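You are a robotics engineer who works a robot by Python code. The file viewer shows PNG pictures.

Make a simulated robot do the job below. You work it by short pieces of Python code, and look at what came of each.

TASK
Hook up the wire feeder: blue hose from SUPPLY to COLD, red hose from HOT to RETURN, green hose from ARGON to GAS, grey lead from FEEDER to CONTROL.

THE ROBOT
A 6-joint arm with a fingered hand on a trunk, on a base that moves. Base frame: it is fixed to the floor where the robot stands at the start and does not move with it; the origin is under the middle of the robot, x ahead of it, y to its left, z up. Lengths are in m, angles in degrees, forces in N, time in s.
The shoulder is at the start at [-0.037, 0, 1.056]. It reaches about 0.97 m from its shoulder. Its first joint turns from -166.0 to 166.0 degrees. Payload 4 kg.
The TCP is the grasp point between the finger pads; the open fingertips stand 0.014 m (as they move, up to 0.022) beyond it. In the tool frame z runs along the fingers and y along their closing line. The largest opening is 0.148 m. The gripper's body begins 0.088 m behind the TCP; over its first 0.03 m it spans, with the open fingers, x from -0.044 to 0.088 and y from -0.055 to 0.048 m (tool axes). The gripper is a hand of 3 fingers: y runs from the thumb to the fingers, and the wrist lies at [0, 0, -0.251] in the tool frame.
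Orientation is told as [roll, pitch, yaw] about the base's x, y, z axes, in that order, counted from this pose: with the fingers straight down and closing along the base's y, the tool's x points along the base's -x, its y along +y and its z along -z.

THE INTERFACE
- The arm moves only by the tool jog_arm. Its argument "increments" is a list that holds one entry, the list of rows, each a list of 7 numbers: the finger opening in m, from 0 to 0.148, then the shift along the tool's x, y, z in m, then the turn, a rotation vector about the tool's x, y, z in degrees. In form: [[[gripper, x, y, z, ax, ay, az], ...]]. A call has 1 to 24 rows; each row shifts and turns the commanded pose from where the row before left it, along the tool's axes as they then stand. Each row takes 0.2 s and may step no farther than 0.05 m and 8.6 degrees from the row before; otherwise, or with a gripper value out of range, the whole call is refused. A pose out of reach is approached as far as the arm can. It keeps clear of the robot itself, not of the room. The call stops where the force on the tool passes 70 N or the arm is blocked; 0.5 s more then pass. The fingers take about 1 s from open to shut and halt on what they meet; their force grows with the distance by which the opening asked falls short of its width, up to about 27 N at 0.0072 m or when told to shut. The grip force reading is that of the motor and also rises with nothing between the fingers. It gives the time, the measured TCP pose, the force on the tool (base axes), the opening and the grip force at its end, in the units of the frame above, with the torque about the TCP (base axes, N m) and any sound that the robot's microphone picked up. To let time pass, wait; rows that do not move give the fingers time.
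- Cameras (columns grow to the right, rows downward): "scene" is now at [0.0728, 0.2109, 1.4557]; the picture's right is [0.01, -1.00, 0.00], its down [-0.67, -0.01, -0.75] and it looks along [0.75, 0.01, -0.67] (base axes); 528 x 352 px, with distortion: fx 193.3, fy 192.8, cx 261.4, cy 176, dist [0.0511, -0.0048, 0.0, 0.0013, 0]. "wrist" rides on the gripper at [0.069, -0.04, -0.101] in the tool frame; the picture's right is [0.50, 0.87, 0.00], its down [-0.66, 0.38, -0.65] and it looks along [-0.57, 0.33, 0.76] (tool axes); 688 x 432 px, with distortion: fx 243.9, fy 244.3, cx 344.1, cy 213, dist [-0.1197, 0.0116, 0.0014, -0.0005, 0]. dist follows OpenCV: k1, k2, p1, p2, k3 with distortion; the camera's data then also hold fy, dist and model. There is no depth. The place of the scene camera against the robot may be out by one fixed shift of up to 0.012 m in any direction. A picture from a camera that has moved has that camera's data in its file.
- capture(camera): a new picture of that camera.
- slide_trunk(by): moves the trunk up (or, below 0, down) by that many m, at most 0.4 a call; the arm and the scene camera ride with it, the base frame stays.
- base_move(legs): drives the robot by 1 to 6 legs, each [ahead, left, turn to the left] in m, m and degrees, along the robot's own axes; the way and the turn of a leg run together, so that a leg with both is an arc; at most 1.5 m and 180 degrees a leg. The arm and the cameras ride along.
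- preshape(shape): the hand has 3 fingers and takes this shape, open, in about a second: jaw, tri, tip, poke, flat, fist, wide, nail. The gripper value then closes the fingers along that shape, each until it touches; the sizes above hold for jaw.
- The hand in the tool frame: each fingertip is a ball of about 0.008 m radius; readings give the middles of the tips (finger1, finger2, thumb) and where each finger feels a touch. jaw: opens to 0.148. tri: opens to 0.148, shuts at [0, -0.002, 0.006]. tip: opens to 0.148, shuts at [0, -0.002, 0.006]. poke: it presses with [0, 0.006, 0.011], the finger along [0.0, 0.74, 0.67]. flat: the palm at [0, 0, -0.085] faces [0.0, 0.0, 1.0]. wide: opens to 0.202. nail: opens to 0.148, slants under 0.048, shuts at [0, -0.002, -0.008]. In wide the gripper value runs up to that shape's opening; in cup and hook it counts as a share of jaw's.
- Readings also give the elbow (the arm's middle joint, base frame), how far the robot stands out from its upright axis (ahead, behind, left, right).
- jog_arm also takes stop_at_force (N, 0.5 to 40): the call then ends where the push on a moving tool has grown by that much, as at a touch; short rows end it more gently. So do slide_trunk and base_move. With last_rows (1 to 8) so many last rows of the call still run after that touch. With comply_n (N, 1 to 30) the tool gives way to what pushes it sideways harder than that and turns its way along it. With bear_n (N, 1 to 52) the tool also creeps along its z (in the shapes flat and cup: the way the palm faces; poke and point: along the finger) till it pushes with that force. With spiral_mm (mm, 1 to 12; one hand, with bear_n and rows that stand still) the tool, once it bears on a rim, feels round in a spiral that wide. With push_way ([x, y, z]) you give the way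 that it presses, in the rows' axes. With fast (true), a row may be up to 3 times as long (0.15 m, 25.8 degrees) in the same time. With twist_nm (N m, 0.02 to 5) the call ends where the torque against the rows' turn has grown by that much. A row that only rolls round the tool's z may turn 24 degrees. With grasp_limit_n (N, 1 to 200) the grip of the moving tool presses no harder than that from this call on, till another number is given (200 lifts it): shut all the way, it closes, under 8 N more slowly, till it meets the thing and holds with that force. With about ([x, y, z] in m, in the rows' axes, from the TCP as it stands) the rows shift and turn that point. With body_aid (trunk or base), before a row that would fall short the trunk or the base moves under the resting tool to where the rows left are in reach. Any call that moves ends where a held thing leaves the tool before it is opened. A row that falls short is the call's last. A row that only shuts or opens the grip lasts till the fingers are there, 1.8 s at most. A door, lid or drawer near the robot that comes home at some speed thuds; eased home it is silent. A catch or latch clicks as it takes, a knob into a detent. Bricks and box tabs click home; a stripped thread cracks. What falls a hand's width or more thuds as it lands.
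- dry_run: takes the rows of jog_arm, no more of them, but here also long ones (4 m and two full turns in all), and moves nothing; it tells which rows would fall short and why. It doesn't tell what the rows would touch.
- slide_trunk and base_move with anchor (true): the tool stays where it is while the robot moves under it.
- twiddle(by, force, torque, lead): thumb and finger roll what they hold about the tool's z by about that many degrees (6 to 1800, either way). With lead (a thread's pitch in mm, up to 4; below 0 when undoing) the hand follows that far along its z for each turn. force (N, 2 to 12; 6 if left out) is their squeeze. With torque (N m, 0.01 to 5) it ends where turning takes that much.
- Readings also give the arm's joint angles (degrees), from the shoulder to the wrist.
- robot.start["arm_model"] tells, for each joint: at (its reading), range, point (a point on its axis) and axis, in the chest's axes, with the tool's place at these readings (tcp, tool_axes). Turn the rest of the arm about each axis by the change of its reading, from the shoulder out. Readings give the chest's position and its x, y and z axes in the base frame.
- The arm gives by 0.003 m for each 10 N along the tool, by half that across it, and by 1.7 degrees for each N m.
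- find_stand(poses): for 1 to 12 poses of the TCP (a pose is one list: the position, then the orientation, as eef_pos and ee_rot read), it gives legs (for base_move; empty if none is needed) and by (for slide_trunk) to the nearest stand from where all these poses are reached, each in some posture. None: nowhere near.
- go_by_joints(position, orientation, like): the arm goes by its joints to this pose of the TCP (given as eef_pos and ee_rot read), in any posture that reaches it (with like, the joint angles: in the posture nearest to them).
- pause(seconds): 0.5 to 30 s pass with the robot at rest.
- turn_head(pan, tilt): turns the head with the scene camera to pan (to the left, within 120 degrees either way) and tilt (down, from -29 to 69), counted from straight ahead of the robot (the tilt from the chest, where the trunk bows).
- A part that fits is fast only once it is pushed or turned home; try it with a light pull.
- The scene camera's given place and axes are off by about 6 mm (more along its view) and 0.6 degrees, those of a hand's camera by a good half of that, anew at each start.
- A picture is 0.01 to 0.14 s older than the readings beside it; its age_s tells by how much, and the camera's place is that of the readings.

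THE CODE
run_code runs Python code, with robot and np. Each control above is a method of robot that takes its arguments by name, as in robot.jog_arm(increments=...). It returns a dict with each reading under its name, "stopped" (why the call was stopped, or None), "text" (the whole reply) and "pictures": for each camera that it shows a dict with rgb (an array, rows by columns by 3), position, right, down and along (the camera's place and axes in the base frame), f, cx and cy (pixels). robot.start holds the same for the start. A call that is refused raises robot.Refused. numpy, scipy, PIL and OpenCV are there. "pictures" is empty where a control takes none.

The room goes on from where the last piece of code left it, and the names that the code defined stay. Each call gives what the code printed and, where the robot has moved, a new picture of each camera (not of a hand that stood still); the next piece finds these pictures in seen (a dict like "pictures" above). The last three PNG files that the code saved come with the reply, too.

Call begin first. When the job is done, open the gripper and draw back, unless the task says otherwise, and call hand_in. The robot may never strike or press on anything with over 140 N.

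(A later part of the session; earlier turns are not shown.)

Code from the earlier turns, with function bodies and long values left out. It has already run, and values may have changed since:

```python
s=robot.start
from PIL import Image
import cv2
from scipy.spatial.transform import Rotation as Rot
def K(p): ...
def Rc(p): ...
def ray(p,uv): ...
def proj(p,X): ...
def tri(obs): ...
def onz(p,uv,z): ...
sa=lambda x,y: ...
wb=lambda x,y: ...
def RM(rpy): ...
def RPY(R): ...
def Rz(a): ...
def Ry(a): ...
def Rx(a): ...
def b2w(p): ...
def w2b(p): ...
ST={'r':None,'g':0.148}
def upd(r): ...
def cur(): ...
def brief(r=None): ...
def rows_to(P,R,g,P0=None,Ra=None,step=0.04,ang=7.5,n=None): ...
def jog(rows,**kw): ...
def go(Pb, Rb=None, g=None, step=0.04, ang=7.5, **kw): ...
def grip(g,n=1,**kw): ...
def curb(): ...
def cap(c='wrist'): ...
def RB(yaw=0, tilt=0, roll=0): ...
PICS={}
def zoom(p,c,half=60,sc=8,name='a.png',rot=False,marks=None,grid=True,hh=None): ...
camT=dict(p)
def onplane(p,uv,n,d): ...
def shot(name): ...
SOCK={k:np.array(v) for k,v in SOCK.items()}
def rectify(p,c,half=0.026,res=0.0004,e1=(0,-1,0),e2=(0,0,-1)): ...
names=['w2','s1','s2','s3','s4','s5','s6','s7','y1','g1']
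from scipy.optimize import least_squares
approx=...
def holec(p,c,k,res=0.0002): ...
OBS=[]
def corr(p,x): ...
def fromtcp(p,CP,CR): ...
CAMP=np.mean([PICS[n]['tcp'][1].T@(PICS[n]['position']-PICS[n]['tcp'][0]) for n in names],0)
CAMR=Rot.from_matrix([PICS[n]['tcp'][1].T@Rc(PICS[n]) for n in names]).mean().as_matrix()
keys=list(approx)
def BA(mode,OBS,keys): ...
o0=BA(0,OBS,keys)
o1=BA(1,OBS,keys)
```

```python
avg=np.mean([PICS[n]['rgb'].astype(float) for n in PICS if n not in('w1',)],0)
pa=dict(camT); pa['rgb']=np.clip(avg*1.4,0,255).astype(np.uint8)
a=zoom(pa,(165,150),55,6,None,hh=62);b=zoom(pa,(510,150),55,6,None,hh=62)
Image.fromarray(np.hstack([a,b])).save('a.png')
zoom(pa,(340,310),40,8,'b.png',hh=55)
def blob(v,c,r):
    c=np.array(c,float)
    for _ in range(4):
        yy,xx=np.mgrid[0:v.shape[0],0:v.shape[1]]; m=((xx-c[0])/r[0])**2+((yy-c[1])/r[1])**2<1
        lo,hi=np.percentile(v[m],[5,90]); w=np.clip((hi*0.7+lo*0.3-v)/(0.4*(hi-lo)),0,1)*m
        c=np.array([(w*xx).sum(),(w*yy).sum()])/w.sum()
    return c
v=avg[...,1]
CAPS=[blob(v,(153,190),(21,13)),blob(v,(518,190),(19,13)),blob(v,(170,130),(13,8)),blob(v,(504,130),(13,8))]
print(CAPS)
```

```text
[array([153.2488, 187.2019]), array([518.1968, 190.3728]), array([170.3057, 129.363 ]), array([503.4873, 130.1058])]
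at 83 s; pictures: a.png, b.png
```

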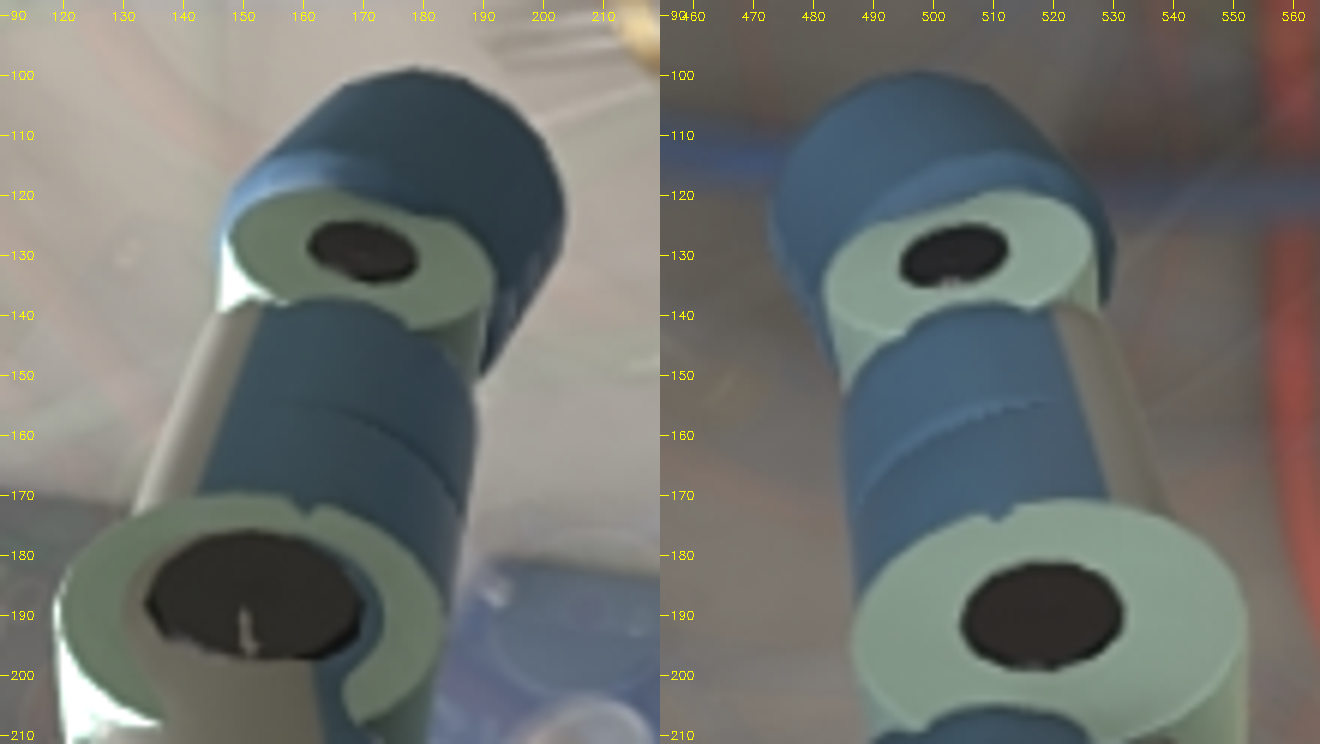

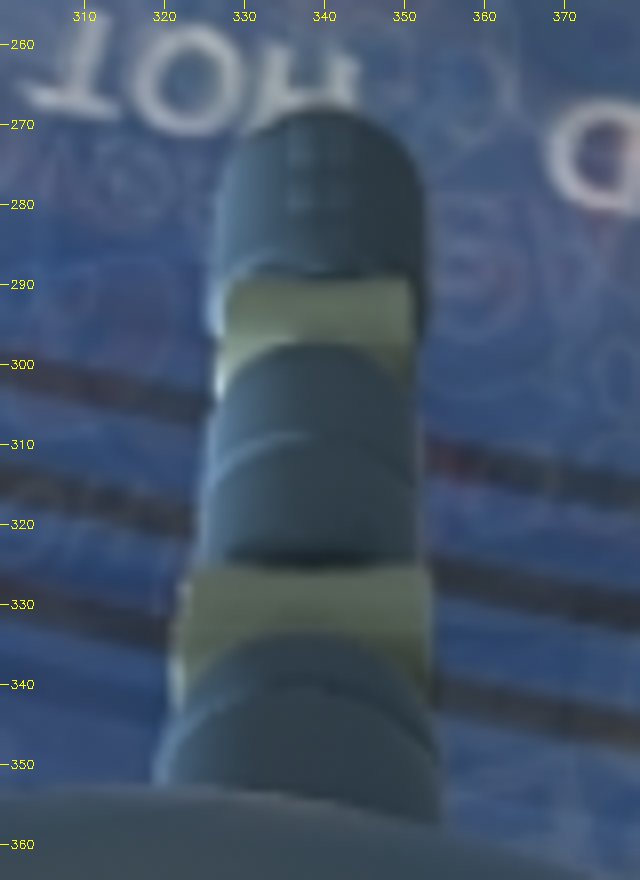

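```python
OBS=[o for o in OBS if o[1]!='RETURN']
keys=list(approx)
for n in ('n0','n4','n7'):
    for k in ('RETURN','SUPPLY','COLD','HOT','GAS','CONTROL','FEEDER'):
        c0=o1.x[6+3*keys.index(k):9+3*keys.index(k)] if k!='RETURN' else np.array([0.9125,0.420,0.8983])
        c,uv,ar=holec(corr(PICS[n],o1.x),c0,k); 
        if k in('RETURN','FEEDER'): print(n,k,c,ar)
        OBS.append((n,k,uv))
c,uv,ar=holec(corr(PICS['s7'],o1.x),[0.9125,0.420,0.8983],'RETURN'); OBS.append(('s7','RETURN',uv));print(c)
def avgcam(p):
    q=fromtcp(p,CAMP,CAMR); R=Rot.from_matrix([Rc(p),Rc(q)]).mean().as_matrix()
    q.update(position=(q['position']+p['position'])/2,right=R[:,0],down=R[:,1],along=R[:,2]); return q
camT=dict(camT); camT.update(position=CAMP,right=CAMR[:,0],down=CAMR[:,1],along=CAMR[:,2])
nS=np.array([0.5,0.8660254,0]); 
def mirror(X): return X-2*nS*(nS@X)
def BA2(OBS,keys,usef=True):
    vs=sorted(set(o[0] for o in OBS)); base={n:avgcam(PICS[n]) for n in vs}; nk=len(keys)
    def f(x):
        res=[];cams={n:corr(corr(base[n],x),x[6+3*nk+6*j:12+3*nk+6*j]) for j,n in enumerate(vs)}
        for n,k,uv in OBS:
            i=keys.index(k); res+=list((proj(cams[n],b2w(x[6+3*i:9+3*i]))[0]-uv)/0.15)
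        res+=list(x[:3]/0.003)+list(x[3:6]/0.006)
        e=x[6+3*nk:].reshape(-1,6); res+=list((e[:,:3]/0.00045).ravel())+list((e[:,3:]/0.0012).ravel())
        if usef:
            c=corr(camT,x)
            for a,b,off in [((170.3,129.4),(503.5,130.1),0.009),((178.5,99),(498,99.5),0.006),((203.7,124),(472.5,124),0.0),((118.5,192),(552.5,193),0.01),((183,194),(486.5,195),0.01)]:
                X=onplane(c,a,[1,0,0],off); res+=list((proj(c,mirror(X))[0]-b)/0.7)
            for uv,dist in [((339.6,281),.185),((338.9,295),.18),((337.6,330),.16)]:
                o,d=ray(c,uv); res.append(nS@(o+d*dist)/0.0004)
        return np.array(res)
    x0=np.r_[np.zeros(6),np.concatenate([SOCK[k] for k in keys]),np.zeros(6*len(vs))]
    o=least_squares(f,x0,x_scale=0.002)
    sd=np.sqrt(np.diag(np.linalg.pinv(o.jac.T@o.jac)))
    print('chi2',2*o.cost,len(o.fun)-len(x0),o.x[:3],np.degrees(o.x[3:6]),'sd',sd[:3],np.degrees(sd[3:6]))
    for i,k in enumerate(keys): print(k,o.x[6+3*i:9+3*i],sd[6+3*i:9+3*i])
    print(np.round(o.fun[-23:],1))
    return o
oa=BA2(OBS,keys,False);ob=BA2(OBS,keys,True)
```

```text
n0 RETURN [0.9125 0.4173 0.9005] 3.750160000000001e-05
n0 FEEDER [ 0.9182 -0.2678  0.8996] 0.00010633978021978023
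n4 RETURN [0.9125 0.4195 0.8995] 3.70512e-05
n4 FEEDER [ 0.9182 -0.2696  0.8987] 0.00010805932584269665
n7 RETURN [0.9125 0.4206 0.8986] 3.826215053763441e-05
n7 FEEDER [ 0.9182 -0.27    0.8986] 0.0001075265882352941
[0.9125 0.4192 0.8986]
chi2 30.306359631975035 87 [ 0.0049  0.0011 -0.0006] [-0.2435 -0.291  -0.2933] sd [0.0006 0.0007 0.0007] [0.0769 0.0847 0.0602]
RETURN [0.9122 0.4192 0.8992] [0.001  0.0007 0.001 ]
SUPPLY [0.9133 0.3193 0.8991] [0.0008 0.0006 0.001 ]
COLD [0.915  0.1391 0.899 ] [0.0005 0.0006 0.0009]
HOT [0.9155 0.0692 0.8991] [0.0005 0.0006 0.0009]
GAS [ 0.9163 -0.0107  0.899 ] [0.0005 0.0006 0.0009]
CONTROL [ 0.917  -0.0807  0.899 ] [0.0006 0.0006 0.0009]
FEEDER [ 0.9196 -0.2713  0.8986] [0.001  0.0009 0.0011]
[ 0.5  0.2 -0.1 -0.2 -0.4  0.3 -0.2  0.3 -0.4 -0.1 -0.2 -0.4 -0.4 -0.7 -0.8 -0.   0.6  0.  -0.3  0.2  0.3  0.   0.3]
chi2 54.84100795878254 100 [ 0.0029  0.0012 -0.0013] [-0.2938 -0.1483 -0.2739] sd [0.0002 0.0007 0.0006] [0.0759 0.0687 0.0383]
RETURN [0.911  0.4179 0.9006] [0.0009 0.0005 0.0009]
SUPPLY [0.9125 0.3181 0.9003] [0.0007 0.0003 0.0009]
COLD [0.9148 0.1379 0.8998] [0.0005 0.0003 0.0008]
HOT [0.9153 0.0679 0.8998] [0.0005 0.0003 0.0008]
GAS [ 0.9162 -0.012   0.8997] [0.0005 0.0003 0.0008]
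CONTROL [ 0.917  -0.0819  0.8996] [0.0005 0.0003 0.0009]
FEEDER [ 0.9197 -0.2721  0.899 ] [0.0009 0.0008 0.001 ]
[-0.9 -0.9 -0.6  0.6  0.3  0.1 -0.2  0.1 -0.6  0.3  0.5 -0.5  1.2 -0.4  1.3  0.7 -2.5  0.6 -0.7  0.1 -0.1 -0.9 -1.3]
at 83 s; pictures: none, as the robot has not moved
```

```python
XC=ob.x[:6].copy()
SW={k:b2w(ob.x[6+3*i:9+3*i]) for i,k in enumerate(keys)}; SW['ARGON']=b2w([0.922,-0.46,0.899])
TH=11.67; B=Rz(TH)
SOCK={k:w2b(v) for k,v in SW.items()}
print(SOCK)
CT=corr(camT,XC)      # calibrated camera in tool frame
def cam(p): return corr(avgcam(p),XC)
def toB(p):
    q=dict(p); R=B.T@Rc(p); q.update(position=w2b(p['position']),right=R[:,0],down=R[:,1],along=R[:,2]); return q
def camB(n): return toB(cam(PICS[n] if isinstance(n,str) else n))
def camTool(n):
    q=dict(CT); q['rgb']=(PICS[n] if isinstance(n,str) else n)['rgb']; return q
from scipy.ndimage import map_coordinates, gaussian_filter
GEO={'blue':dict(R=0.008,Rr=0.0082,ring=0.007,L=0.030,pin=0.030,rp=0.0032,boot=0.008)}
def perp(a):
    t=np.array([0,0,1.]) if abs(a[2])<0.9 else np.array([1.,0,0])
    e1=np.cross(t,a);e1/=np.linalg.norm(e1);return e1,np.cross(a,e1)
def model_pts(c,F,a,G,parts=('pin','tip','ring','body','front','seam','rear')):
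    # returns 3D points, 3D tangents, labels. F: front face centre, a: nose direction
    o=c['position']; w=o-F; wp=w-(w@a)*a; d=np.linalg.norm(wp); e1=wp/d; e2=np.cross(a,e1)
    P=[];T=[];Lb=[]
    def sil(s0,s1,r,n,lb):
        ph=np.arccos(r/d)
        for sg in(1,-1):
            for s_ in np.linspace(s0,s1,n):
                P.append(F+s_*a+r*(np.cos(ph)*e1+sg*np.sin(ph)*e2));T.append(a);Lb.append(lb)
    def arc(s_,r,p0,p1,n,lb):
        for ph in np.radians(np.linspace(p0,p1,n)):
            P.append(F+s_*a+r*(np.cos(ph)*e1+np.sin(ph)*e2));T.append(-np.sin(ph)*e1+np.cos(ph)*e2);Lb.append(lb)
    if 'pin' in parts and G['pin']>0.02: sil(0.007,G['pin']-0.004,G['rp'],10,'pin')
    elif 'pin' in parts and G['rp']>0: sil(0.004,G['pin']-0.003,G['rp'],3,'pin')
    if 'tip' in parts and G['rp']>0:
        C=F+(G['pin']-G['rp'])*a; vv=(C-o)/np.linalg.norm(C-o); f1=a-(a@vv)*vv; f1/=np.linalg.norm(f1); f2=np.cross(vv,f1)
        for ph in np.radians([-40,-20,0,20,40]):
            P.append(C+G['rp']*(np.cos(ph)*f1+np.sin(ph)*f2));T.append(-np.sin(ph)*f1+np.cos(ph)*f2);Lb.append('tip')
    if 'ring' in parts: sil(-G['ring']+0.0015,-0.0015,G['Rr'],4,'ring')
    if 'body' in parts: sil(-G['L']+0.003,-G['ring']-0.002,G['R'],10,'body')
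    if 'front' in parts: arc(0,G['Rr'],-70,70,11,'front')
    if 'seam' in parts: arc(-G['ring'],G['Rr'],-70,70,11,'seam')
    if 'rear' in parts: arc(-G['L'],G['R']-0.0007,-60,60,9,'rear')
    return np.array(P),np.array(T),Lb
def edges(c,P,T,rng=3.0):
    uv=proj(c,P); t=proj(c,P+T*1e-4)-uv; t/=np.linalg.norm(t,axis=1)[:,None]; nrm=np.c_[-t[:,1],t[:,0]]
    if '_im' not in c or c.get('_id')!=id(c['rgb']):
        c['_im']=gaussian_filter(c['rgb'].astype(float),(0.5,0.5,0)); c['_id']=id(c['rgb'])
    im=c['_im']; ss=np.arange(-rng-0.5,rng+0.51,0.125)
    prof=0
    for dt in(-0.7,0,0.7):
        Q=uv[:,None]+dt*t[:,None]+ss[None,:,None]*nrm[:,None]
        prof=prof+np.stack([map_coordinates(im[...,k],[Q[...,1],Q[...,0]],order=1,mode='nearest') for k in range(3)],-1)/3
    g=np.linalg.norm(prof[:,8:]-prof[:,:-8],axis=2); s2=ss[4:-4]
    gw=g*np.exp(-0.5*(s2/(rng*0.9))**2)
    i=gw.argmax(1); off=np.zeros(len(P))
    for j in range(len(P)):
        m=(abs(s2-s2[i[j]])<0.8); w=np.clip(g[j]-0.7*g[j,i[j]],0,None)*m; off[j]=(w*s2).sum()/max(w.sum(),1e-9)
    return uv+off[:,None]*nrm,nrm,g[np.arange(len(P)),i]
def overlay(c,F,a,G,name='a.png',half=60,sc=9,E=None,hh=None,extra=None,ctr=None):
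    P,T,Lb=model_pts(c,F,a,G); uv=proj(c,P); cc=(uv.min(0)+uv.max(0))/2 if ctr is None else ctr; hh=hh or half
    q=dict(c); q['rgb']=(255*(c['rgb']/255.)**0.75).astype(np.uint8)
    im=zoom(q,cc,half,sc,None,hh=hh); x0,y0=int(round(cc[0]-half)),int(round(cc[1]-hh))
    f=lambda u:(int(round((u[0]-x0+.5)*sc)),int(round((u[1]-y0+.5)*sc)))
    for u in uv: cv2.circle(im,f(u),2,(255,0,255),-1)
    if E is not None:
        for u in E: cv2.circle(im,f(u),1,(0,255,255),-1)
    if extra is not None:
        for u in extra: cv2.drawMarker(im,f(u),(0,255,0),cv2.MARKER_CROSS,11,1)
    if name: Image.fromarray(im).save(name)
    return im
c=camB('w2')
F=onz(c,(342,121),0.857); T_=onz(c,(293,104),0.857); print(F,T_)
def hd(h,el=0): h,el=np.radians([h,el]); return np.array([np.cos(h)*np.cos(el),np.sin(h)*np.cos(el),np.sin(el)])
c2=camB('s1')
print(tri([(c,(342,121)),(c2,(397.5,57.5))]),tri([(c,(293,104)),(c2,(341,62))]))
print(tri([(c,(322,174)),(c2,(397.5,121.5))]),tri([(c,(280,158.5)),(c2,(351.5,120.5))]))
```

```text
{'RETURN': array([0.9162, 0.4064, 0.9006]), 'SUPPLY': array([0.9165, 0.3067, 0.9003]), 'COLD': array([0.9164, 0.1264, 0.8998]), 'HOT': array([0.9161, 0.0564, 0.8998]), 'GAS': array([ 0.916 , -0.0235,  0.8997]), 'CONTROL': array([ 0.9159, -0.0934,  0.8996]), 'FEEDER': array([ 0.9162, -0.2836,  0.899 ]), 'ARGON': array([ 0.9161, -0.4715,  0.899 ])}
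[ 0.7441 -0.0296  0.857 ] [ 0.7489 -0.0593  0.857 ]
(array([ 0.7455, -0.0291,  0.8515]), [array([-0.3, -1. ]), array([0.7, 1. ])]) (array([ 0.7514, -0.06  ,  0.8488]), [array([-0.2, -0.8]), array([0.5, 0.7])])
(array([ 0.7835, -0.024 ,  0.8561]), [array([-0.4, -1. ]), array([0.7, 0.9])]) (array([ 0.7874, -0.0538,  0.8546]), [array([-0.2, -0.6]), array([0.4, 0.5])])
at 83 s; pictures: none, as the robot has not moved
```

```python
def fit_plug(cams,F,a,G,free=(),parts=('pin','tip','ring','body','front','seam','rear'),prior=None,vnoise=0.0005,rngs=(3,2,1.5,1.2),mask=None,gmin=6,verbose=True):
    F=np.array(F,float);a=np.array(a,float);a/=np.linalg.norm(a);G=dict(G); nv=len(cams); dv=np.zeros((nv,3))
    for rng in rngs:
        data=[]
        for j,c in enumerate(cams):
            P,T,Lb=model_pts(c,F+dv[j],a,G,parts); E,N,g=edges(c,P,T,rng)
            ok=(g>gmin)&(E[:,0]>2)&(E[:,0]<685)&(E[:,1]>2)&(E[:,1]<429)
            if mask is not None: ok&=mask(c,P,Lb)
            data.append((E,N,ok*np.clip(g/25,0.3,1)))
        e1,e2=perp(a)
        def un(x):
            aa=a+x[3]*e1+x[4]*e2; GG=dict(G)
            for i,k in enumerate(free): GG[k]=G[k]+x[5+i]
            return F+x[:3],aa/np.linalg.norm(aa),GG,(dv+x[5+len(free):].reshape(-1,3) if nv>1 else dv)
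        def f(x):
            FF,aa,GG,d=un(x);res=[]
            for j,c in enumerate(cams):
                P,T,Lb=model_pts(c,FF+d[j],aa,GG,parts);E,N,w=data[j]
                e=((proj(c,P)-E)*N).sum(1)/0.4; e=np.sign(e)*np.sqrt(np.log1p(e*e)); res+=list(e*w)
            if nv>1: res+=list(d.ravel()/vnoise)
            if prior is not None: res+=list(prior(FF,aa))
            return np.array(res)
        o=least_squares(f,np.zeros(5+len(free)+(3*nv if nv>1 else 0)),x_scale=np.r_[[.001]*3,.02,.02,[.001]*(len(free)+(3*nv if nv>1 else 0))],diff_step=None)
        F,a,G,dv=un(o.x)
    sd=np.sqrt(np.diag(np.linalg.pinv(o.jac.T@o.jac)))
    if verbose: print('F',F,'a',a,'head',round(np.degrees(np.arctan2(a[1],a[0])),1),'el',round(np.degrees(np.arcsin(a[2])),1),{k:round(G[k],5) for k in free},'sd',sd[:3],np.degrees(sd[3:5]).round(1),'cost',round(o.cost,1),'n',[int((d[2]>0).sum()) for d in data])
    return F,a,G,dv,[d[0][d[2]>0] for d in data]
ns=['w2','s1','s2','s5','n0']; cs=[camB(n) for n in ns]
F,a,G,dv,E=fit_plug(cs,[0.7835,-0.024,0.855],hd(-82),GEO['blue'],free=('R','Rr','ring','L','pin','rp'),vnoise=0.001,rngs=(4,3,2,1.5,1.2))
ims=[overlay(c,F+d,a,G,None,half=65,hh=32,sc=5,E=e) for c,d,e in zip(cs,dv,E)]
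print(dv)
F2,a2,G2,dv,E=fit_plug(cs,[0.7455,-0.029,0.854],hd(-80),G,free=('R','Rr','ring','L','pin','rp'),vnoise=0.001,rngs=(4,3,2,1.5,1.2))
ims2=[overlay(c,F2+d,a2,G2,None,half=65,hh=32,sc=5,E=e) for c,d,e in zip(cs,dv,E)]
print(dv)
Image.fromarray(np.hstack([np.vstack(ims),np.vstack(ims2)])).save('a.png')
```

```text
F [ 0.7811 -0.0239  0.8587] a [ 0.1419 -0.9893 -0.0336] head -81.8 el -1.9 {'R': np.float64(0.00782), 'Rr': np.float64(0.00772), 'ring': np.float64(0.00659), 'L': np.float64(0.02922), 'pin': np.float64(0.0292), 'rp': np.float64(0.00083)} sd [0.0008 0.0006 0.0011] [0.2 0.4] cost 48.8 n [70, 84, 84, 84, 84]
[[ 0.0003 -0.0005  0.0007]
 [-0.0006  0.0001 -0.0001]
 [-0.0007  0.0001 -0.0003]
 [ 0.0001  0.0003 -0.0005]
 [ 0.001  -0.      0.0002]]
Traceback (most recent call last):
  File "code20", line 33, in <module>
    F2,a2,G2,dv,E=fit_plug(cs,[0.7455,-0.029,0.854],hd(-80),G,free=('R','Rr','ring','L','pin','rp'),vnoise=0.001,rngs=(4,3,2,1.5,1.2))
                  ~~~~~~~~^^^^^^^^^^^^^^^^^^^^^^^^^^^^^^^^^^^^^^^^^^^^^^^^^^^^^^^^^^^^^^^^^^^^^^^^^^^^^^^^^^^^^^^^^^^^^^^^^^^^^^^^^^^^
  File "code20", line 24, in fit_plug
    o=least_squares(f,np.zeros(5+len(free)+(3*nv if nv>1 else 0)),x_scale=np.r_[[.001]*3,.02,.02,[.001]*(len(free)+(3*nv if nv>1 else 0))],diff_step=None)
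  File "code20", line 20, in f
    e=((proj(c,P)-E)*N).sum(1)/0.4; e=np.sign(e)*np.sqrt(np.log1p(e*e)); res+=list(e*w)
        ~~~~~~~~~^~
ValueError: operands could not be broadcast together with shapes (79,2) (84,2)
at 83 s; pictures: none, as the robot has not moved
```

```python
def edges(c,P,T,rng=3.0,Lb=None,F=None,a=None):
    uv=proj(c,P); t=proj(c,P+T*1e-4)-uv; t/=np.linalg.norm(t,axis=1)[:,None]; nrm=np.c_[-t[:,1],t[:,0]]
    if F is not None:
        sA=(P-F)@a; sA=np.where(np.array(Lb)=='tip',sA-0.003,sA)
        ax=proj(c,F+sA[:,None]*a); sg=np.sign(((uv-ax)*nrm).sum(1)); sg[sg==0]=1; nrm=nrm*sg[:,None]
    if '_im' not in c or c.get('_id')!=id(c['rgb']):
        c['_im']=gaussian_filter(c['rgb'].astype(float),(0.5,0.5,0)); c['_id']=id(c['rgb'])
    im=c['_im']; ss=np.arange(-rng-0.5,rng+0.51,0.125)
    prof=0
    for dt in(-0.7,0,0.7):
        Q=uv[:,None]+dt*t[:,None]+ss[None,:,None]*nrm[:,None]
        prof=prof+np.stack([map_coordinates(im[...,k],[Q[...,1],Q[...,0]],order=1,mode='nearest') for k in range(3)],-1)/3
    if Lb is not None:
        for j,l in enumerate(Lb):
            if l in('pin','tip'): prof[j]=np.minimum(prof[j],prof[j,-1].max()*1.1+3)
    g=np.linalg.norm(prof[:,8:]-prof[:,:-8],axis=2); s2=ss[4:-4]
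    gw=g*np.exp(-0.5*(s2/(rng*0.9))**2)
    i=gw.argmax(1); off=np.zeros(len(P))
    for j in range(len(P)):
        m=(abs(s2-s2[i[j]])<0.8); w=np.clip(g[j]-0.7*g[j,i[j]],0,None)*m; off[j]=(w*s2).sum()/max(w.sum(),1e-9)
    return uv+off[:,None]*nrm,nrm,g[np.arange(len(P)),i]
def fit_plug(cams,F,a,G,free=(),parts=('pin','tip','ring','body','front','seam','rear'),prior=None,vnoise=0.0005,rngs=(3,2,1.5,1.2),mask=None,gmin=6,verbose=True):
    F=np.array(F,float);a=np.array(a,float);a/=np.linalg.norm(a);G=dict(G); nv=len(cams); dv=np.zeros((nv,3))
    for rng in rngs:
        data=[]
        for j,c in enumerate(cams):
            P,T,Lb=model_pts(c,F+dv[j],a,G,parts); E,N,g=edges(c,P,T,rng,Lb,F+dv[j],a)
            ok=(g>gmin)&(E[:,0]>2)&(E[:,0]<685)&(E[:,1]>2)&(E[:,1]<429)
            if mask is not None: ok&=mask(c,P,Lb)
            data.append((E,N,ok*np.clip(g/25,0.3,1)))
        e1,e2=perp(a)
        def un(x):
            aa=a+x[3]*e1+x[4]*e2; GG=dict(G)
            for i,k in enumerate(free): GG[k]=G[k]+x[5+i]
            return F+x[:3],aa/np.linalg.norm(aa),GG,(dv+x[5+len(free):].reshape(-1,3) if nv>1 else dv)
        def f(x):
            FF,aa,GG,d=un(x);res=[]
            for j,c in enumerate(cams):
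                P,T,Lb=model_pts(c,FF+d[j],aa,GG,parts);E,N,w=data[j]
                e=((proj(c,P)-E)*N).sum(1)/0.4; e=np.sign(e)*np.sqrt(np.log1p(e*e)); res+=list(e*w)
            if nv>1: res+=list(d.ravel()/vnoise)
            if prior is not None: res+=list(prior(FF,aa))
            res+=list(x[5:5+len(free)]/0.002)
            return np.array(res)
        o=least_squares(f,np.zeros(5+len(free)+(3*nv if nv>1 else 0)),x_scale=np.r_[[.001]*3,.02,.02,[.001]*(len(free)+(3*nv if nv>1 else 0))])
        F,a,G,dv=un(o.x)
    sd=np.sqrt(np.diag(np.linalg.pinv(o.jac.T@o.jac)))
    if verbose: print('F',F,'a',a,'head',round(np.degrees(np.arctan2(a[1],a[0])),1),'el',round(np.degrees(np.arcsin(a[2])),1),{k:round(float(G[k]),5) for k in free},'sd',sd[:3],np.degrees(sd[3:5]).round(1),'cost',round(o.cost,1),'n',[int((d[2]>0).sum()) for d in data])
    return F,a,G,dv,[d[0][d[2]>0] for d in data]
F,a,G,dv,E=fit_plug(cs,[0.7811,-0.024,0.858],hd(-82),GEO['blue'],free=('R','Rr','ring','L','pin','rp'),vnoise=0.0005,rngs=(3,2,1.5,1.2))
ims=[overlay(c,F+d,a,G,None,half=65,hh=28,sc=5,E=e) for c,d,e in zip(cs,dv,E)]
print(dv)
F2,a2,G2,dv,E=fit_plug(cs,[0.7435,-0.029,0.858],hd(-80),G,free=('R','Rr','ring','L','pin','rp'),vnoise=0.0005,rngs=(4,3,2,1.5,1.2))
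ims2=[overlay(c,F2+d,a2,G2,None,half=65,hh=28,sc=5,E=e) for c,d,e in zip(cs,dv,E)]
print(dv)
Image.fromarray(np.hstack([np.vstack(ims),np.vstack(ims2)])).save('a.png')
```

```text
F [ 0.7811 -0.0239  0.8585] a [ 0.1385 -0.9898 -0.0336] head -82.0 el -1.9 {'R': 0.00784, 'Rr': 0.00768, 'ring': 0.00656, 'L': 0.02926, 'pin': 0.02968, 'rp': 0.00167} sd [0.0004 0.0003 0.0006] [0.2 0.3] cost 53.5 n [75, 84, 84, 83, 84]
[[ 0.0004 -0.0003  0.0003]
 [-0.0004  0.0002 -0.0005]
 [-0.0007 -0.     -0.    ]
 [-0.0001  0.0002 -0.0002]
 [ 0.0008 -0.      0.0005]]
F [ 0.7427 -0.0291  0.8584] a [ 0.1518 -0.9884  0.0012] head -81.3 el 0.1 {'R': 0.00787, 'Rr': 0.00777, 'ring': 0.00655, 'L': 0.02923, 'pin': 0.03042, 'rp': 0.00177} sd [0.0003 0.0003 0.0006] [0.1 0.3] cost 65.8 n [84, 84, 84, 76, 84]
[[ 0.0005 -0.0002  0.0001]
 [-0.0007  0.0001 -0.0002]
 [-0.0006 -0.0001 -0.0002]
 [-0.0001  0.0003 -0.0001]
 [ 0.0008 -0.0001  0.0004]]
at 83 s; pictures: a.png
```

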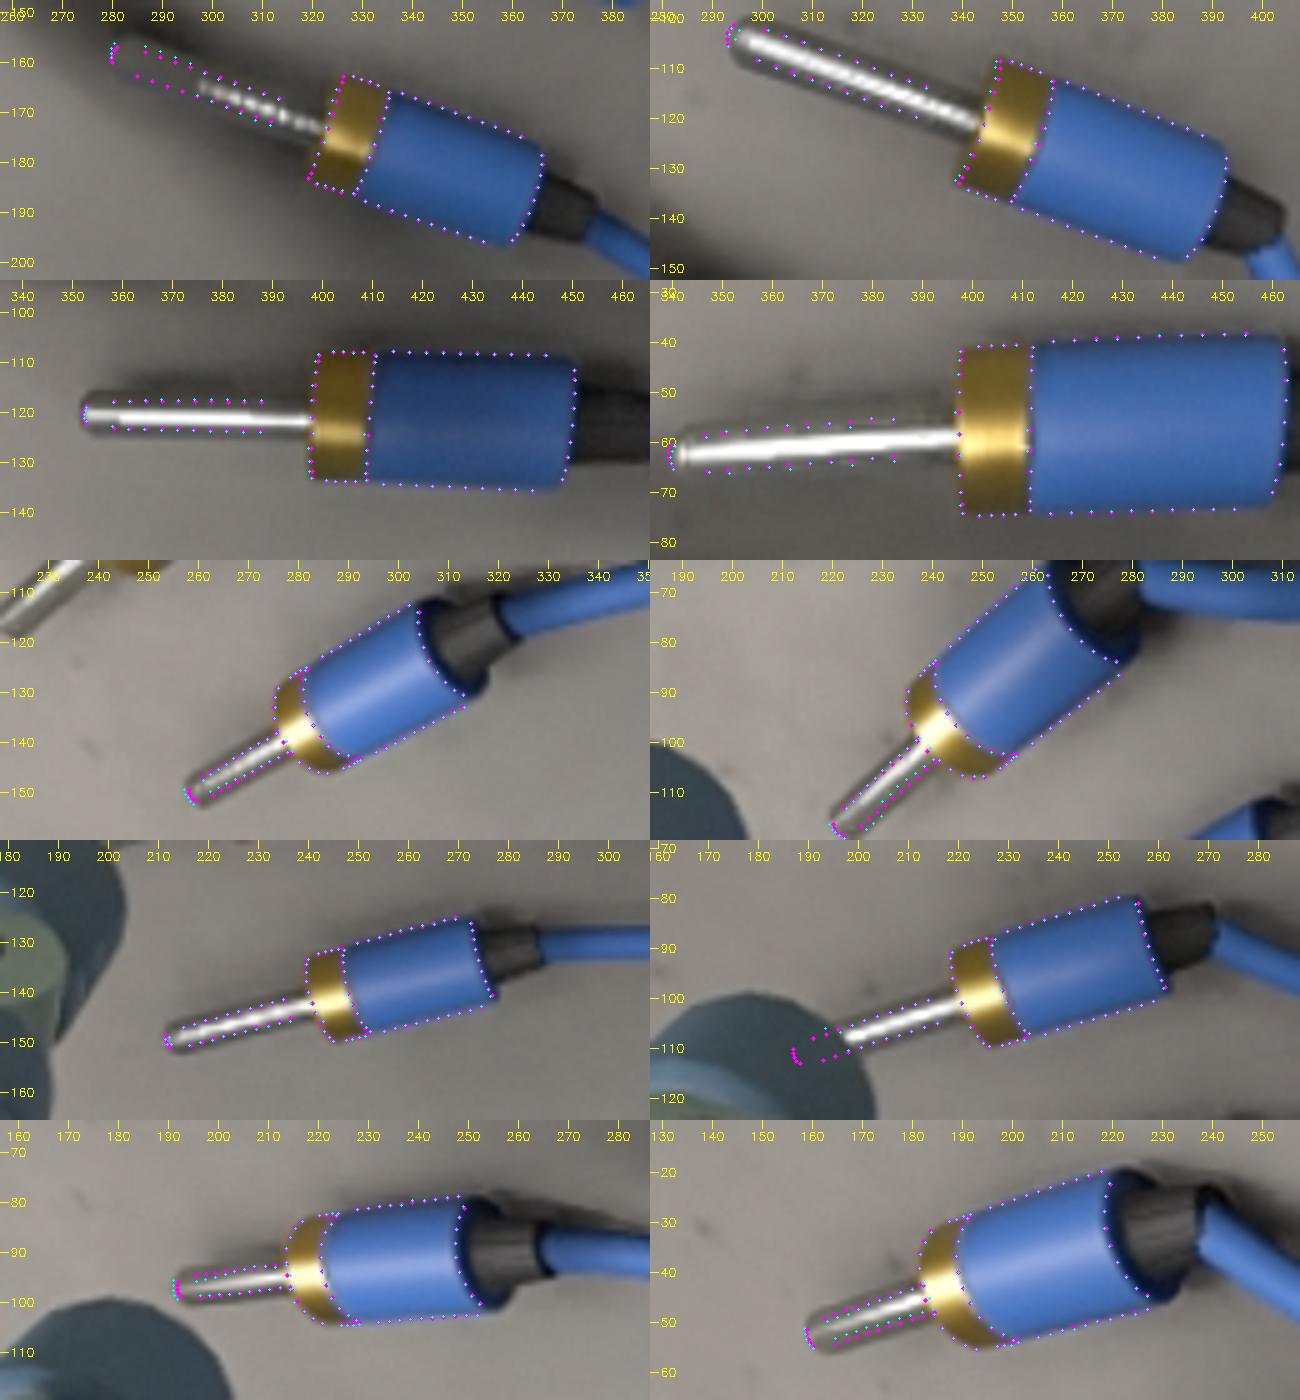

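```python
def edges(c,P,T,rng=3.0,Lb=None,F=None,a=None):
    uv=proj(c,P); t=proj(c,P+T*1e-4)-uv; t/=np.linalg.norm(t,axis=1)[:,None]; nrm=np.c_[-t[:,1],t[:,0]]
    if F is not None:
        sA=(P-F)@a; sA=np.where(np.array(Lb)=='tip',sA-0.003,sA)
        ax=proj(c,F+sA[:,None]*a); sg=np.sign(((uv-ax)*nrm).sum(1)); sg[sg==0]=1; nrm=nrm*sg[:,None]
    if '_im' not in c or c.get('_id')!=id(c['rgb']):
        c['_im']=gaussian_filter(c['rgb'].astype(float),(0.5,0.5,0)); c['_id']=id(c['rgb'])
    im=c['_im']; ss=np.arange(-rng-0.5,rng+0.51,0.125)
    prof=0
    for dt in(-0.7,0,0.7):
        Q=uv[:,None]+dt*t[:,None]+ss[None,:,None]*nrm[:,None]
        prof=prof+np.stack([map_coordinates(im[...,k],[Q[...,1],Q[...,0]],order=1,mode='nearest') for k in range(3)],-1)/3
    D=prof[:,8:]-prof[:,:-8]
    if Lb is not None:
        for j,l in enumerate(Lb):
            if l in('pin','tip'): D[j]=np.clip(D[j],0,None)
    g=np.linalg.norm(D,axis=2); s2=ss[4:-4]
    gw=g*np.exp(-0.5*(s2/(rng*0.9))**2)
    i=gw.argmax(1); off=np.zeros(len(P))
    for j in range(len(P)):
        m=(abs(s2-s2[i[j]])<0.8); w=np.clip(g[j]-0.7*g[j,i[j]],0,None)*m; off[j]=(w*s2).sum()/max(w.sum(),1e-9)
    return uv+off[:,None]*nrm,nrm,g[np.arange(len(P)),i]
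F,a,G,dv,E=fit_plug(cs,[0.7811,-0.024,0.858],hd(-82),GEO['blue'],free=('R','Rr','ring','L','pin','rp'),vnoise=0.0005,rngs=(3,2,1.5,1.2))
F2,a2,G2,dv,E=fit_plug(cs,[0.7427,-0.029,0.858],hd(-81),G,free=('R','Rr','ring','L','pin','rp'),vnoise=0.0005,rngs=(3,2,1.5,1.2))
PL={'b1':(F,a),'b2':(F2,a2)}
GEO['blue']={k:(G[k]+G2[k])/2 for k in G}; GEO['red']=dict(GEO['blue'])
AM=s['arm_model']; JI=[0,1,3,4,5,6]
def fk(q):
    R=np.eye(3);t=np.zeros(3);pts=[]
    for i,qi in zip(JI,q):
        ax=np.array(AM['axis'][i]);ax=ax/np.linalg.norm(ax);pt=np.array(AM['point'][i])
        pts.append(R@pt+t)
        Ri=Rot.from_rotvec(ax*np.radians(qi-AM['at'][i])).as_matrix(); t=t+R@(pt-Ri@pt); R=R@Ri
    return R@np.array(AM['tcp'])+t,R@np.array(AM['tool_axes']).T,np.array(pts)
def chestB(r=None):
    r=r or ST['r']; return w2b(r['chest position']),B.T@np.array(r['chest axes']).T
def qnow(): return np.array(ST['r']['joint angles'])[JI]
def ik(Pb,Rb,q0,dc=(0,0,0)):
    c,C=chestB(); c=c+dc
    def f(q):
        p,R,_=fk(q); return np.r_[(C@p+c-Pb)*5,Rot.from_matrix((C@R).T@Rb).as_rotvec()]
    o=least_squares(f,q0,x_scale=30); return o.x,np.linalg.norm(o.fun)
LIM=np.array(AM['range'])[JI]
def track(poses,q0=None,start=None,dc=(0,0,0),n=12):
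    q=qnow() if q0 is None else np.array(q0,float); P0,Ra=curb() if start is None else start
    for P,R in poses:
        rv=Rot.from_matrix(Ra.T@R).as_rotvec(); qs=[];em=0
        for k in range(1,n+1):
            q,e=ik(P0+(np.array(P)-P0)*k/n,Ra@Rot.from_rotvec(rv*k/n).as_matrix(),q,dc); qs.append(q);em=max(em,e)
        qs=np.array(qs); marg=np.minimum(qs-LIM[:,0],LIM[:,1]-qs).min(0)
        c,C=chestB(); pts=fk(q)[2]@C.T+c+dc
        print('q',np.round(q),'margin',np.round(marg),'min|q5|',round(abs(qs[:,4]).min()),'err',round(em,3),'elbow',pts[2].round(2),'wrist',pts[4].round(2))
        P0,Ra=np.array(P),R
    return q
TOP={'f1':np.array([0.8660254,0.5,0]),'th':np.array([0,-1.,0]),'f2':np.array([-0.8660254,0.5,0])}
def penR(h,th,top):
    a=hd(h);Z=np.array([0,0,1.]);t=np.radians(th)
    z=np.sin(t)*a-np.cos(t)*Z; tt=np.cos(t)*a+np.sin(t)*Z
    tl=TOP[top]; 
    return np.c_[tt,np.cross(z,tt),z]@np.c_[tl,np.cross(Z,tl),Z].T
def Mtool(top): return -0.00925*TOP[top]+np.array([0,0,0.005])
def penpose(F,h,th,top,m=0.021,dz=0):
    R=penR(h,th,top); return np.array(F)-m*hd(h)+[0,0,dz]-R@Mtool(top),R
c,C=chestB();p,R,_=fk(qnow());print(C@p+c,curb()[0],c)
for top in('f1','th'):
  print(top)
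  track([(np.array([0.65,0.1,0.95]),penR(95,0,top)) ,penpose([0.62,0.25,0.8585],95,52,top),penpose([0.70,-0.2,0.9],0,52,top),penpose([0.916,-0.023,0.9],0,52,top),penpose([0.916,-0.023,0.9],0,70,top)])
print('blue')
track([(np.array([0.75,0.0,0.95]),penR(0,20,'f1')),penpose(PL['b1'][0],-82,52,'f1'),penpose([0.916,0.307,0.9],0,52,'f1'),penpose([0.916,0.406,0.9],0,52,'f1')])
```

```text
F [ 0.7813 -0.0239  0.8582] a [ 0.1459 -0.9881 -0.0485] head -81.6 el -2.8 {'R': 0.00784, 'Rr': 0.00776, 'ring': 0.00666, 'L': 0.02943, 'pin': 0.03059, 'rp': 0.00316} sd [0.0004 0.0003 0.0006] [0.2 0.3] cost 28.5 n [57, 78, 84, 83, 81]
F [ 0.7428 -0.0291  0.8583] a [ 0.1544 -0.988  -0.007 ] head -81.1 el -0.4 {'R': 0.00786, 'Rr': 0.0078, 'ring': 0.00658, 'L': 0.02928, 'pin': 0.03037, 'rp': 0.00311} sd [0.0003 0.0003 0.0006] [0.1 0.3] cost 28.8 n [84, 63, 84, 75, 83]
[0.7937 0.0778 0.9303] [0.7927 0.0787 0.9294] [0.1936 0.0474 1.0612]
f1
q [ -8.   7. 115.  -2.  48. -26.] margin [153.  91.  32. 138.  67. 144.] min|q5| 36 err 0.0 elbow [0.37 0.06 1.4 ] wrist [0.65 0.1  1.2 ]
q [  1.  27. 122.  69.  57. -95.] margin [157.  91.  25.  95.  58.  77.] min|q5| 45 err 0.0 elbow [0.48 0.04 1.33] wrist [0.64 0.03 1.02]
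q [ 43.  19. 133. 119.  45. -92.] margin [121.  93.  11.  45.  58.  72.] min|q5| 45 err 0.0 elbow [ 0.39 -0.06  1.37] wrist [ 0.48 -0.2   1.06]
q [   8.   27.  109.  157.   19. -102.] margin [124.  91.  15.   7.  72.  70.] min|q5| 19 err 0.0 elbow [0.48 0.02 1.33] wrist [ 0.7  -0.02  1.06]
q [   8.   33.  116.  168.   50. -114.] margin [156.  85.  31.  -4.  65.  58.] min|q5| 22 err 0.0 elbow [0.5  0.01 1.31] wrist [ 0.66 -0.02  1.  ]
th
q [ -8.   7. 115.  -2.  48.  94.] margin [151.  91.  32. 135.  64.  78.] min|q5| 37 err 0.0 elbow [0.37 0.06 1.4 ] wrist [0.65 0.1  1.2 ]
q [  1.  27. 122.  69.  57.  25.] margin [157.  91.  25.  95.  58.  83.] min|q5| 45 err 0.0 elbow [0.48 0.04 1.33] wrist [0.64 0.03 1.02]
q [ 43.  19. 133. 119.  45.  28.] margin [121.  93.  11.  45.  58. 144.] min|q5| 45 err 0.0 elbow [ 0.39 -0.06  1.37] wrist [ 0.48 -0.2   1.06]
q [  8.  27. 109. 157.  19.  18.] margin [124.  91.  15.   7.  72. 145.] min|q5| 19 err 0.0 elbow [0.48 0.02 1.33] wrist [ 0.7  -0.02  1.06]
q [  8.  33. 116. 168.  50.   6.] margin [156.  85.  31.  -4.  65. 157.] min|q5| 22 err 0.0 elbow [0.5  0.01 1.31] wrist [ 0.66 -0.02  1.  ]
blue
q [  6.  10. 113.   7.  27.  48.] margin [155.  94.  34. 138.  80. 124.] min|q5| 27 err 0.0 elbow [0.39 0.03 1.39] wrist [0.66 0.   1.19]
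q [-16.  39.  94. -62.  67. 199.] margin [148.  79.  30.  94.  48. -27.] min|q5| 20 err 0.0 elbow [0.52 0.12 1.27] wrist [0.75 0.19 1.02]
q [ -30.   35.   95. -108.   27.  184.] margin [134.  80.  47.  56.  51. -26.] min|q5| 27 err 0.0 elbow [0.48 0.17 1.3 ] wrist [0.7  0.31 1.06]
q [-38.  42.  81. -90.  33. 169.] margin [126.  76.  53.  58.  82. -11.] min|q5| 27 err 0.0 elbow [0.49 0.22 1.26] wrist [0.7  0.41 1.06]
at 83 s; pictures: none, as the robot has not moved
```

```python
r=go([0.72,0.12,0.97],RB(-30,0))
r=go([0.62,0.12,0.93],RB(-30,0)); brief(); shot('g2')
r=go([0.62,0.20,0.91],RB(10,0)); brief(); shot('g3')
def big(n,name='a.png',sc=2,gam=0.8):
    p=PICS[n] if isinstance(n,str) else n
    a=(255*(p['rgb']/255.)**gam).astype(np.uint8)
    Image.fromarray(a).rotate(180).resize((688*sc,432*sc),Image.BICUBIC).save(name)
big('g2','a.png');big('g3','b.png')
```

```text
t 84.7 posB [0.6184 0.1192 0.9307] rpy [-0.2, -0.1, -18.1] F_B [ 0.6 -0.4  0.9] T_B [ 0.02  0.01 -0.02] gap 0.1473 gf 0.0 stop None
    {"joints allow a turn about the tool's z of": [220.0, -120.0]}
t 86.8 posB [0.6205 0.1986 0.909 ] rpy [0.0, 0.0, 22.0] F_B [-1.1  0.4 -0.6] T_B [-0.01 -0.01  0.03] gap 0.1473 gf 0.2 stop None
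    {"joints allow a turn about the tool's z of": [240.0, -100.0]}
at 87 s; pictures: scene, wrist, a.png, b.png
```

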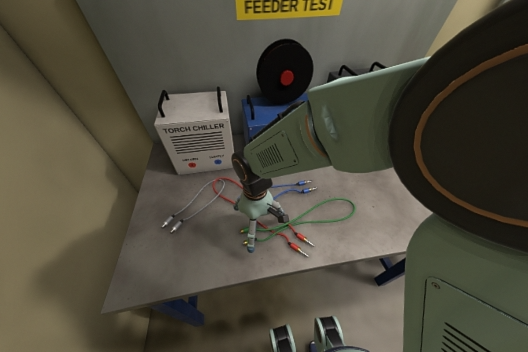

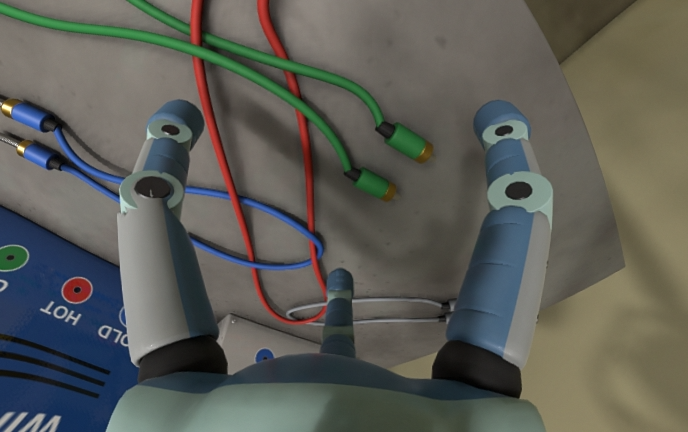

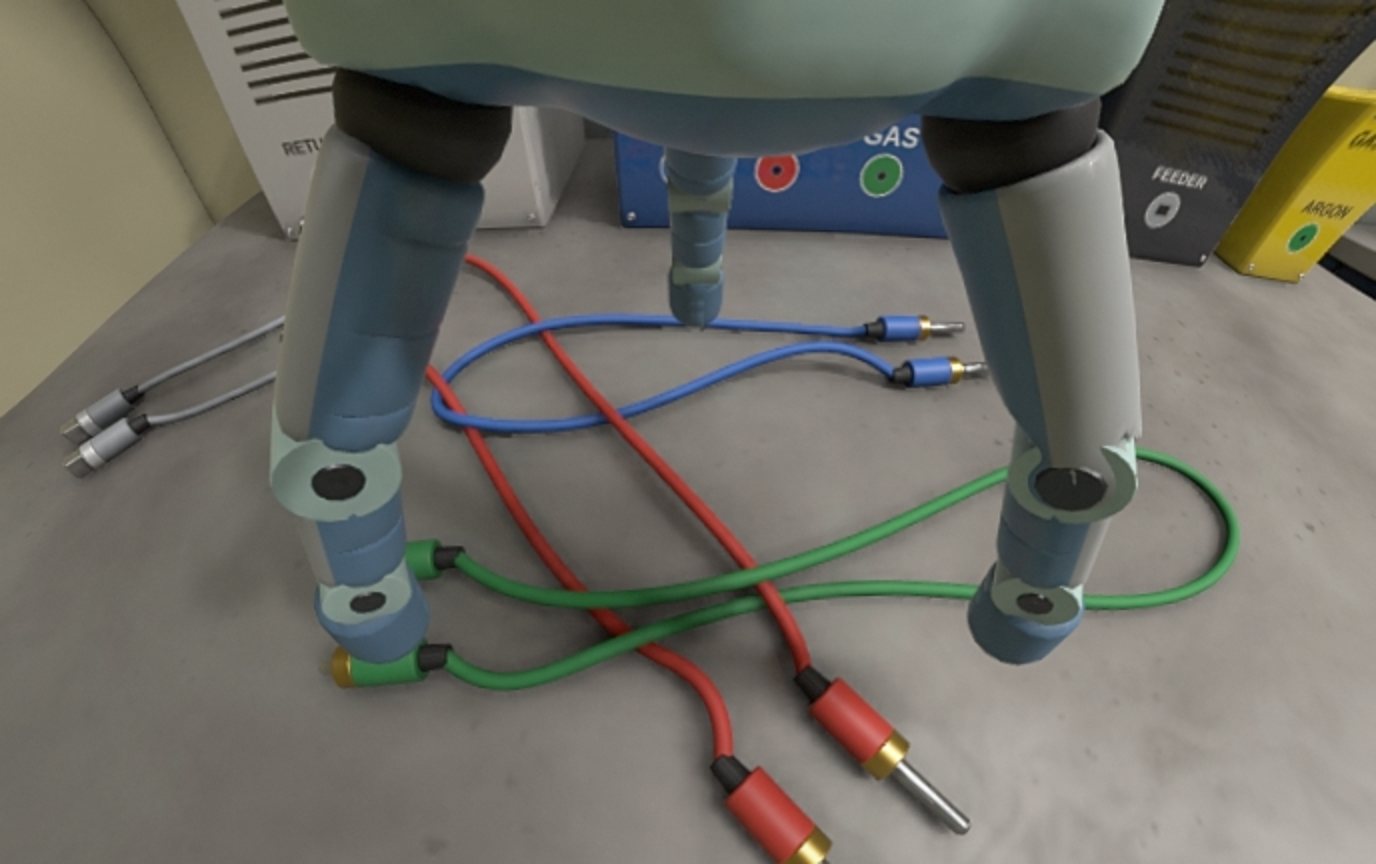

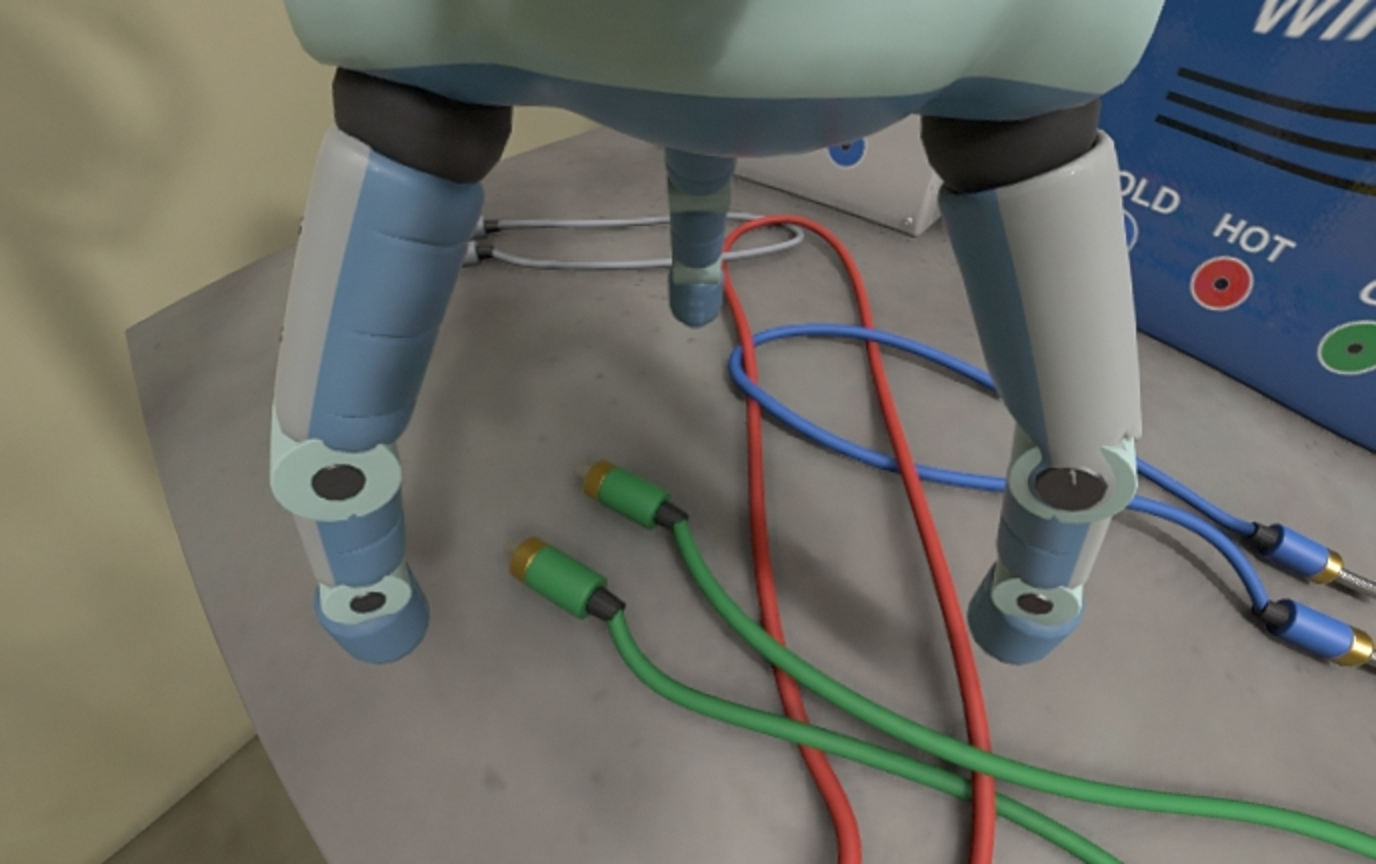

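```python
ZP=0.8583
GEO['green']=dict(GEO['blue'],pin=0.010,rp=0.0027)
def fit_from(ns,n0,uvF,uvR,col,free=(),name=None,**kw):
    c=camB(n0); F=onz(c,uvF,ZP); Rr=onz(c,uvR,ZP); a=F-Rr
    cs=[camB(n) for n in ns]
    if len(ns)==1 and 'prior' not in kw: kw['prior']=lambda F,a:[(F[2]-ZP)/0.001,(F[2]-0.03*a[2]-ZP)/0.001]
    F,a,G,dv,E=fit_plug(cs,F,a,GEO[col],free=free,rngs=(5,4,3,2,1.5,1.2),**kw)
    ims=[overlay(c,F+d,a,G,None,half=55,hh=40,sc=5,E=e) for c,d,e in zip(cs,dv,E)]
    if name: Image.fromarray(np.hstack(ims)).save(name)
    return F,a,G,np.hstack(ims)
F,a,G,i1=fit_from(['g1','g3'],'g1',(357,156),(313,163),'green',free=('R','Rr','ring','L','pin','rp')); PL['g1']=(F,a)
F,a,G2,i2=fit_from(['g1','g3'],'g1',(346,94),(296,104),'green',free=('R','Rr','ring','L','pin','rp')); PL['g2']=(F,a)
F,a,G3,i3=fit_from(['g1','g2'],'g2',(240,50),(274,84),'red',free=('R','Rr','ring','L','pin','rp')); PL['r1']=(F,a)
Image.fromarray(np.vstack([i1,i2,i3])).save('a.png')
```

```text
Traceback (most recent call last):
  File "code24", line 12, in <module>
    F,a,G,i1=fit_from(['g1','g3'],'g1',(357,156),(313,163),'green',free=('R','Rr','ring','L','pin','rp')); PL['g1']=(F,a)
             ~~~~~~~~^^^^^^^^^^^^^^^^^^^^^^^^^^^^^^^^^^^^^^^^^^^^^^^^^^^^^^^^^^^^^^^^^^^^^^^^^^^^^^^^^^^^
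  File "code24", line 8, in fit_from
    F,a,G,dv,E=fit_plug(cs,F,a,GEO[col],free=free,rngs=(5,4,3,2,1.5,1.2),**kw)
               ~~~~~~~~^^^^^^^^^^^^^^^^^^^^^^^^^^^^^^^^^^^^^^^^^^^^^^^^^^^^^^^
  File "code21", line 46, in fit_plug
    o=least_squares(f,np.zeros(5+len(free)+(3*nv if nv>1 else 0)),x_scale=np.r_[[.001]*3,.02,.02,[.001]*(len(free)+(3*nv if nv>1 else 0))])
  File "code21", line 41, in f
    e=((proj(c,P)-E)*N).sum(1)/0.4; e=np.sign(e)*np.sqrt(np.log1p(e*e)); res+=list(e*w)
        ~~~~~~~~~^~
ValueError: operands could not be broadcast together with shapes (59,2) (70,2)
at 87 s; pictures: none, as the robot has not moved
```

```python
BODY=('ring','body','front','seam','rear')
F,a,G,i1=fit_from(['g1','g3'],'g1',(357,156),(313,163),'green',free=('R','Rr','ring','L'),parts=BODY); PL['g1']=(F,a)
F,a,G2,i2=fit_from(['g1','g3'],'g1',(346,94),(296,104),'green',free=('R','Rr','ring','L'),parts=BODY); PL['g2']=(F,a)
F,a,G3,i3=fit_from(['g1','g2'],'g2',(240,50),(274,84),'red',free=('R','Rr','ring','L','pin')); PL['r1']=(F,a)
Image.fromarray(np.vstack([i1,i2,i3])).save('a.png')
```

```text
F [0.6214 0.2503 0.8558] a [-0.1778  0.9838  0.0207] head 100.2 el 1.2 {'R': 0.00807, 'Rr': 0.00796, 'ring': 0.00701, 'L': 0.03039} sd [0.0007 0.0006 0.0013] [0.6 0.9] cost 6.3 n [59, 58]
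F [0.5814 0.2441 0.8556] a [-0.1818  0.9833  0.0042] head 100.5 el 0.2 {'R': 0.00809, 'Rr': 0.00796, 'ring': 0.00722, 'L': 0.03063} sd [0.0004 0.0005 0.0013] [0.4 0.8] cost 6.6 n [59, 59]
F [0.5557 0.0559 0.8584] a [-0.7363 -0.676  -0.03  ] head -137.4 el -1.7 {'R': 0.00775, 'Rr': 0.00778, 'ring': 0.00675, 'L': 0.0294, 'pin': 0.03021} sd [0.0004 0.0008 0.001 ] [0.2 0.3] cost 19.4 n [79, 77]
at 87 s; pictures: a.png
```

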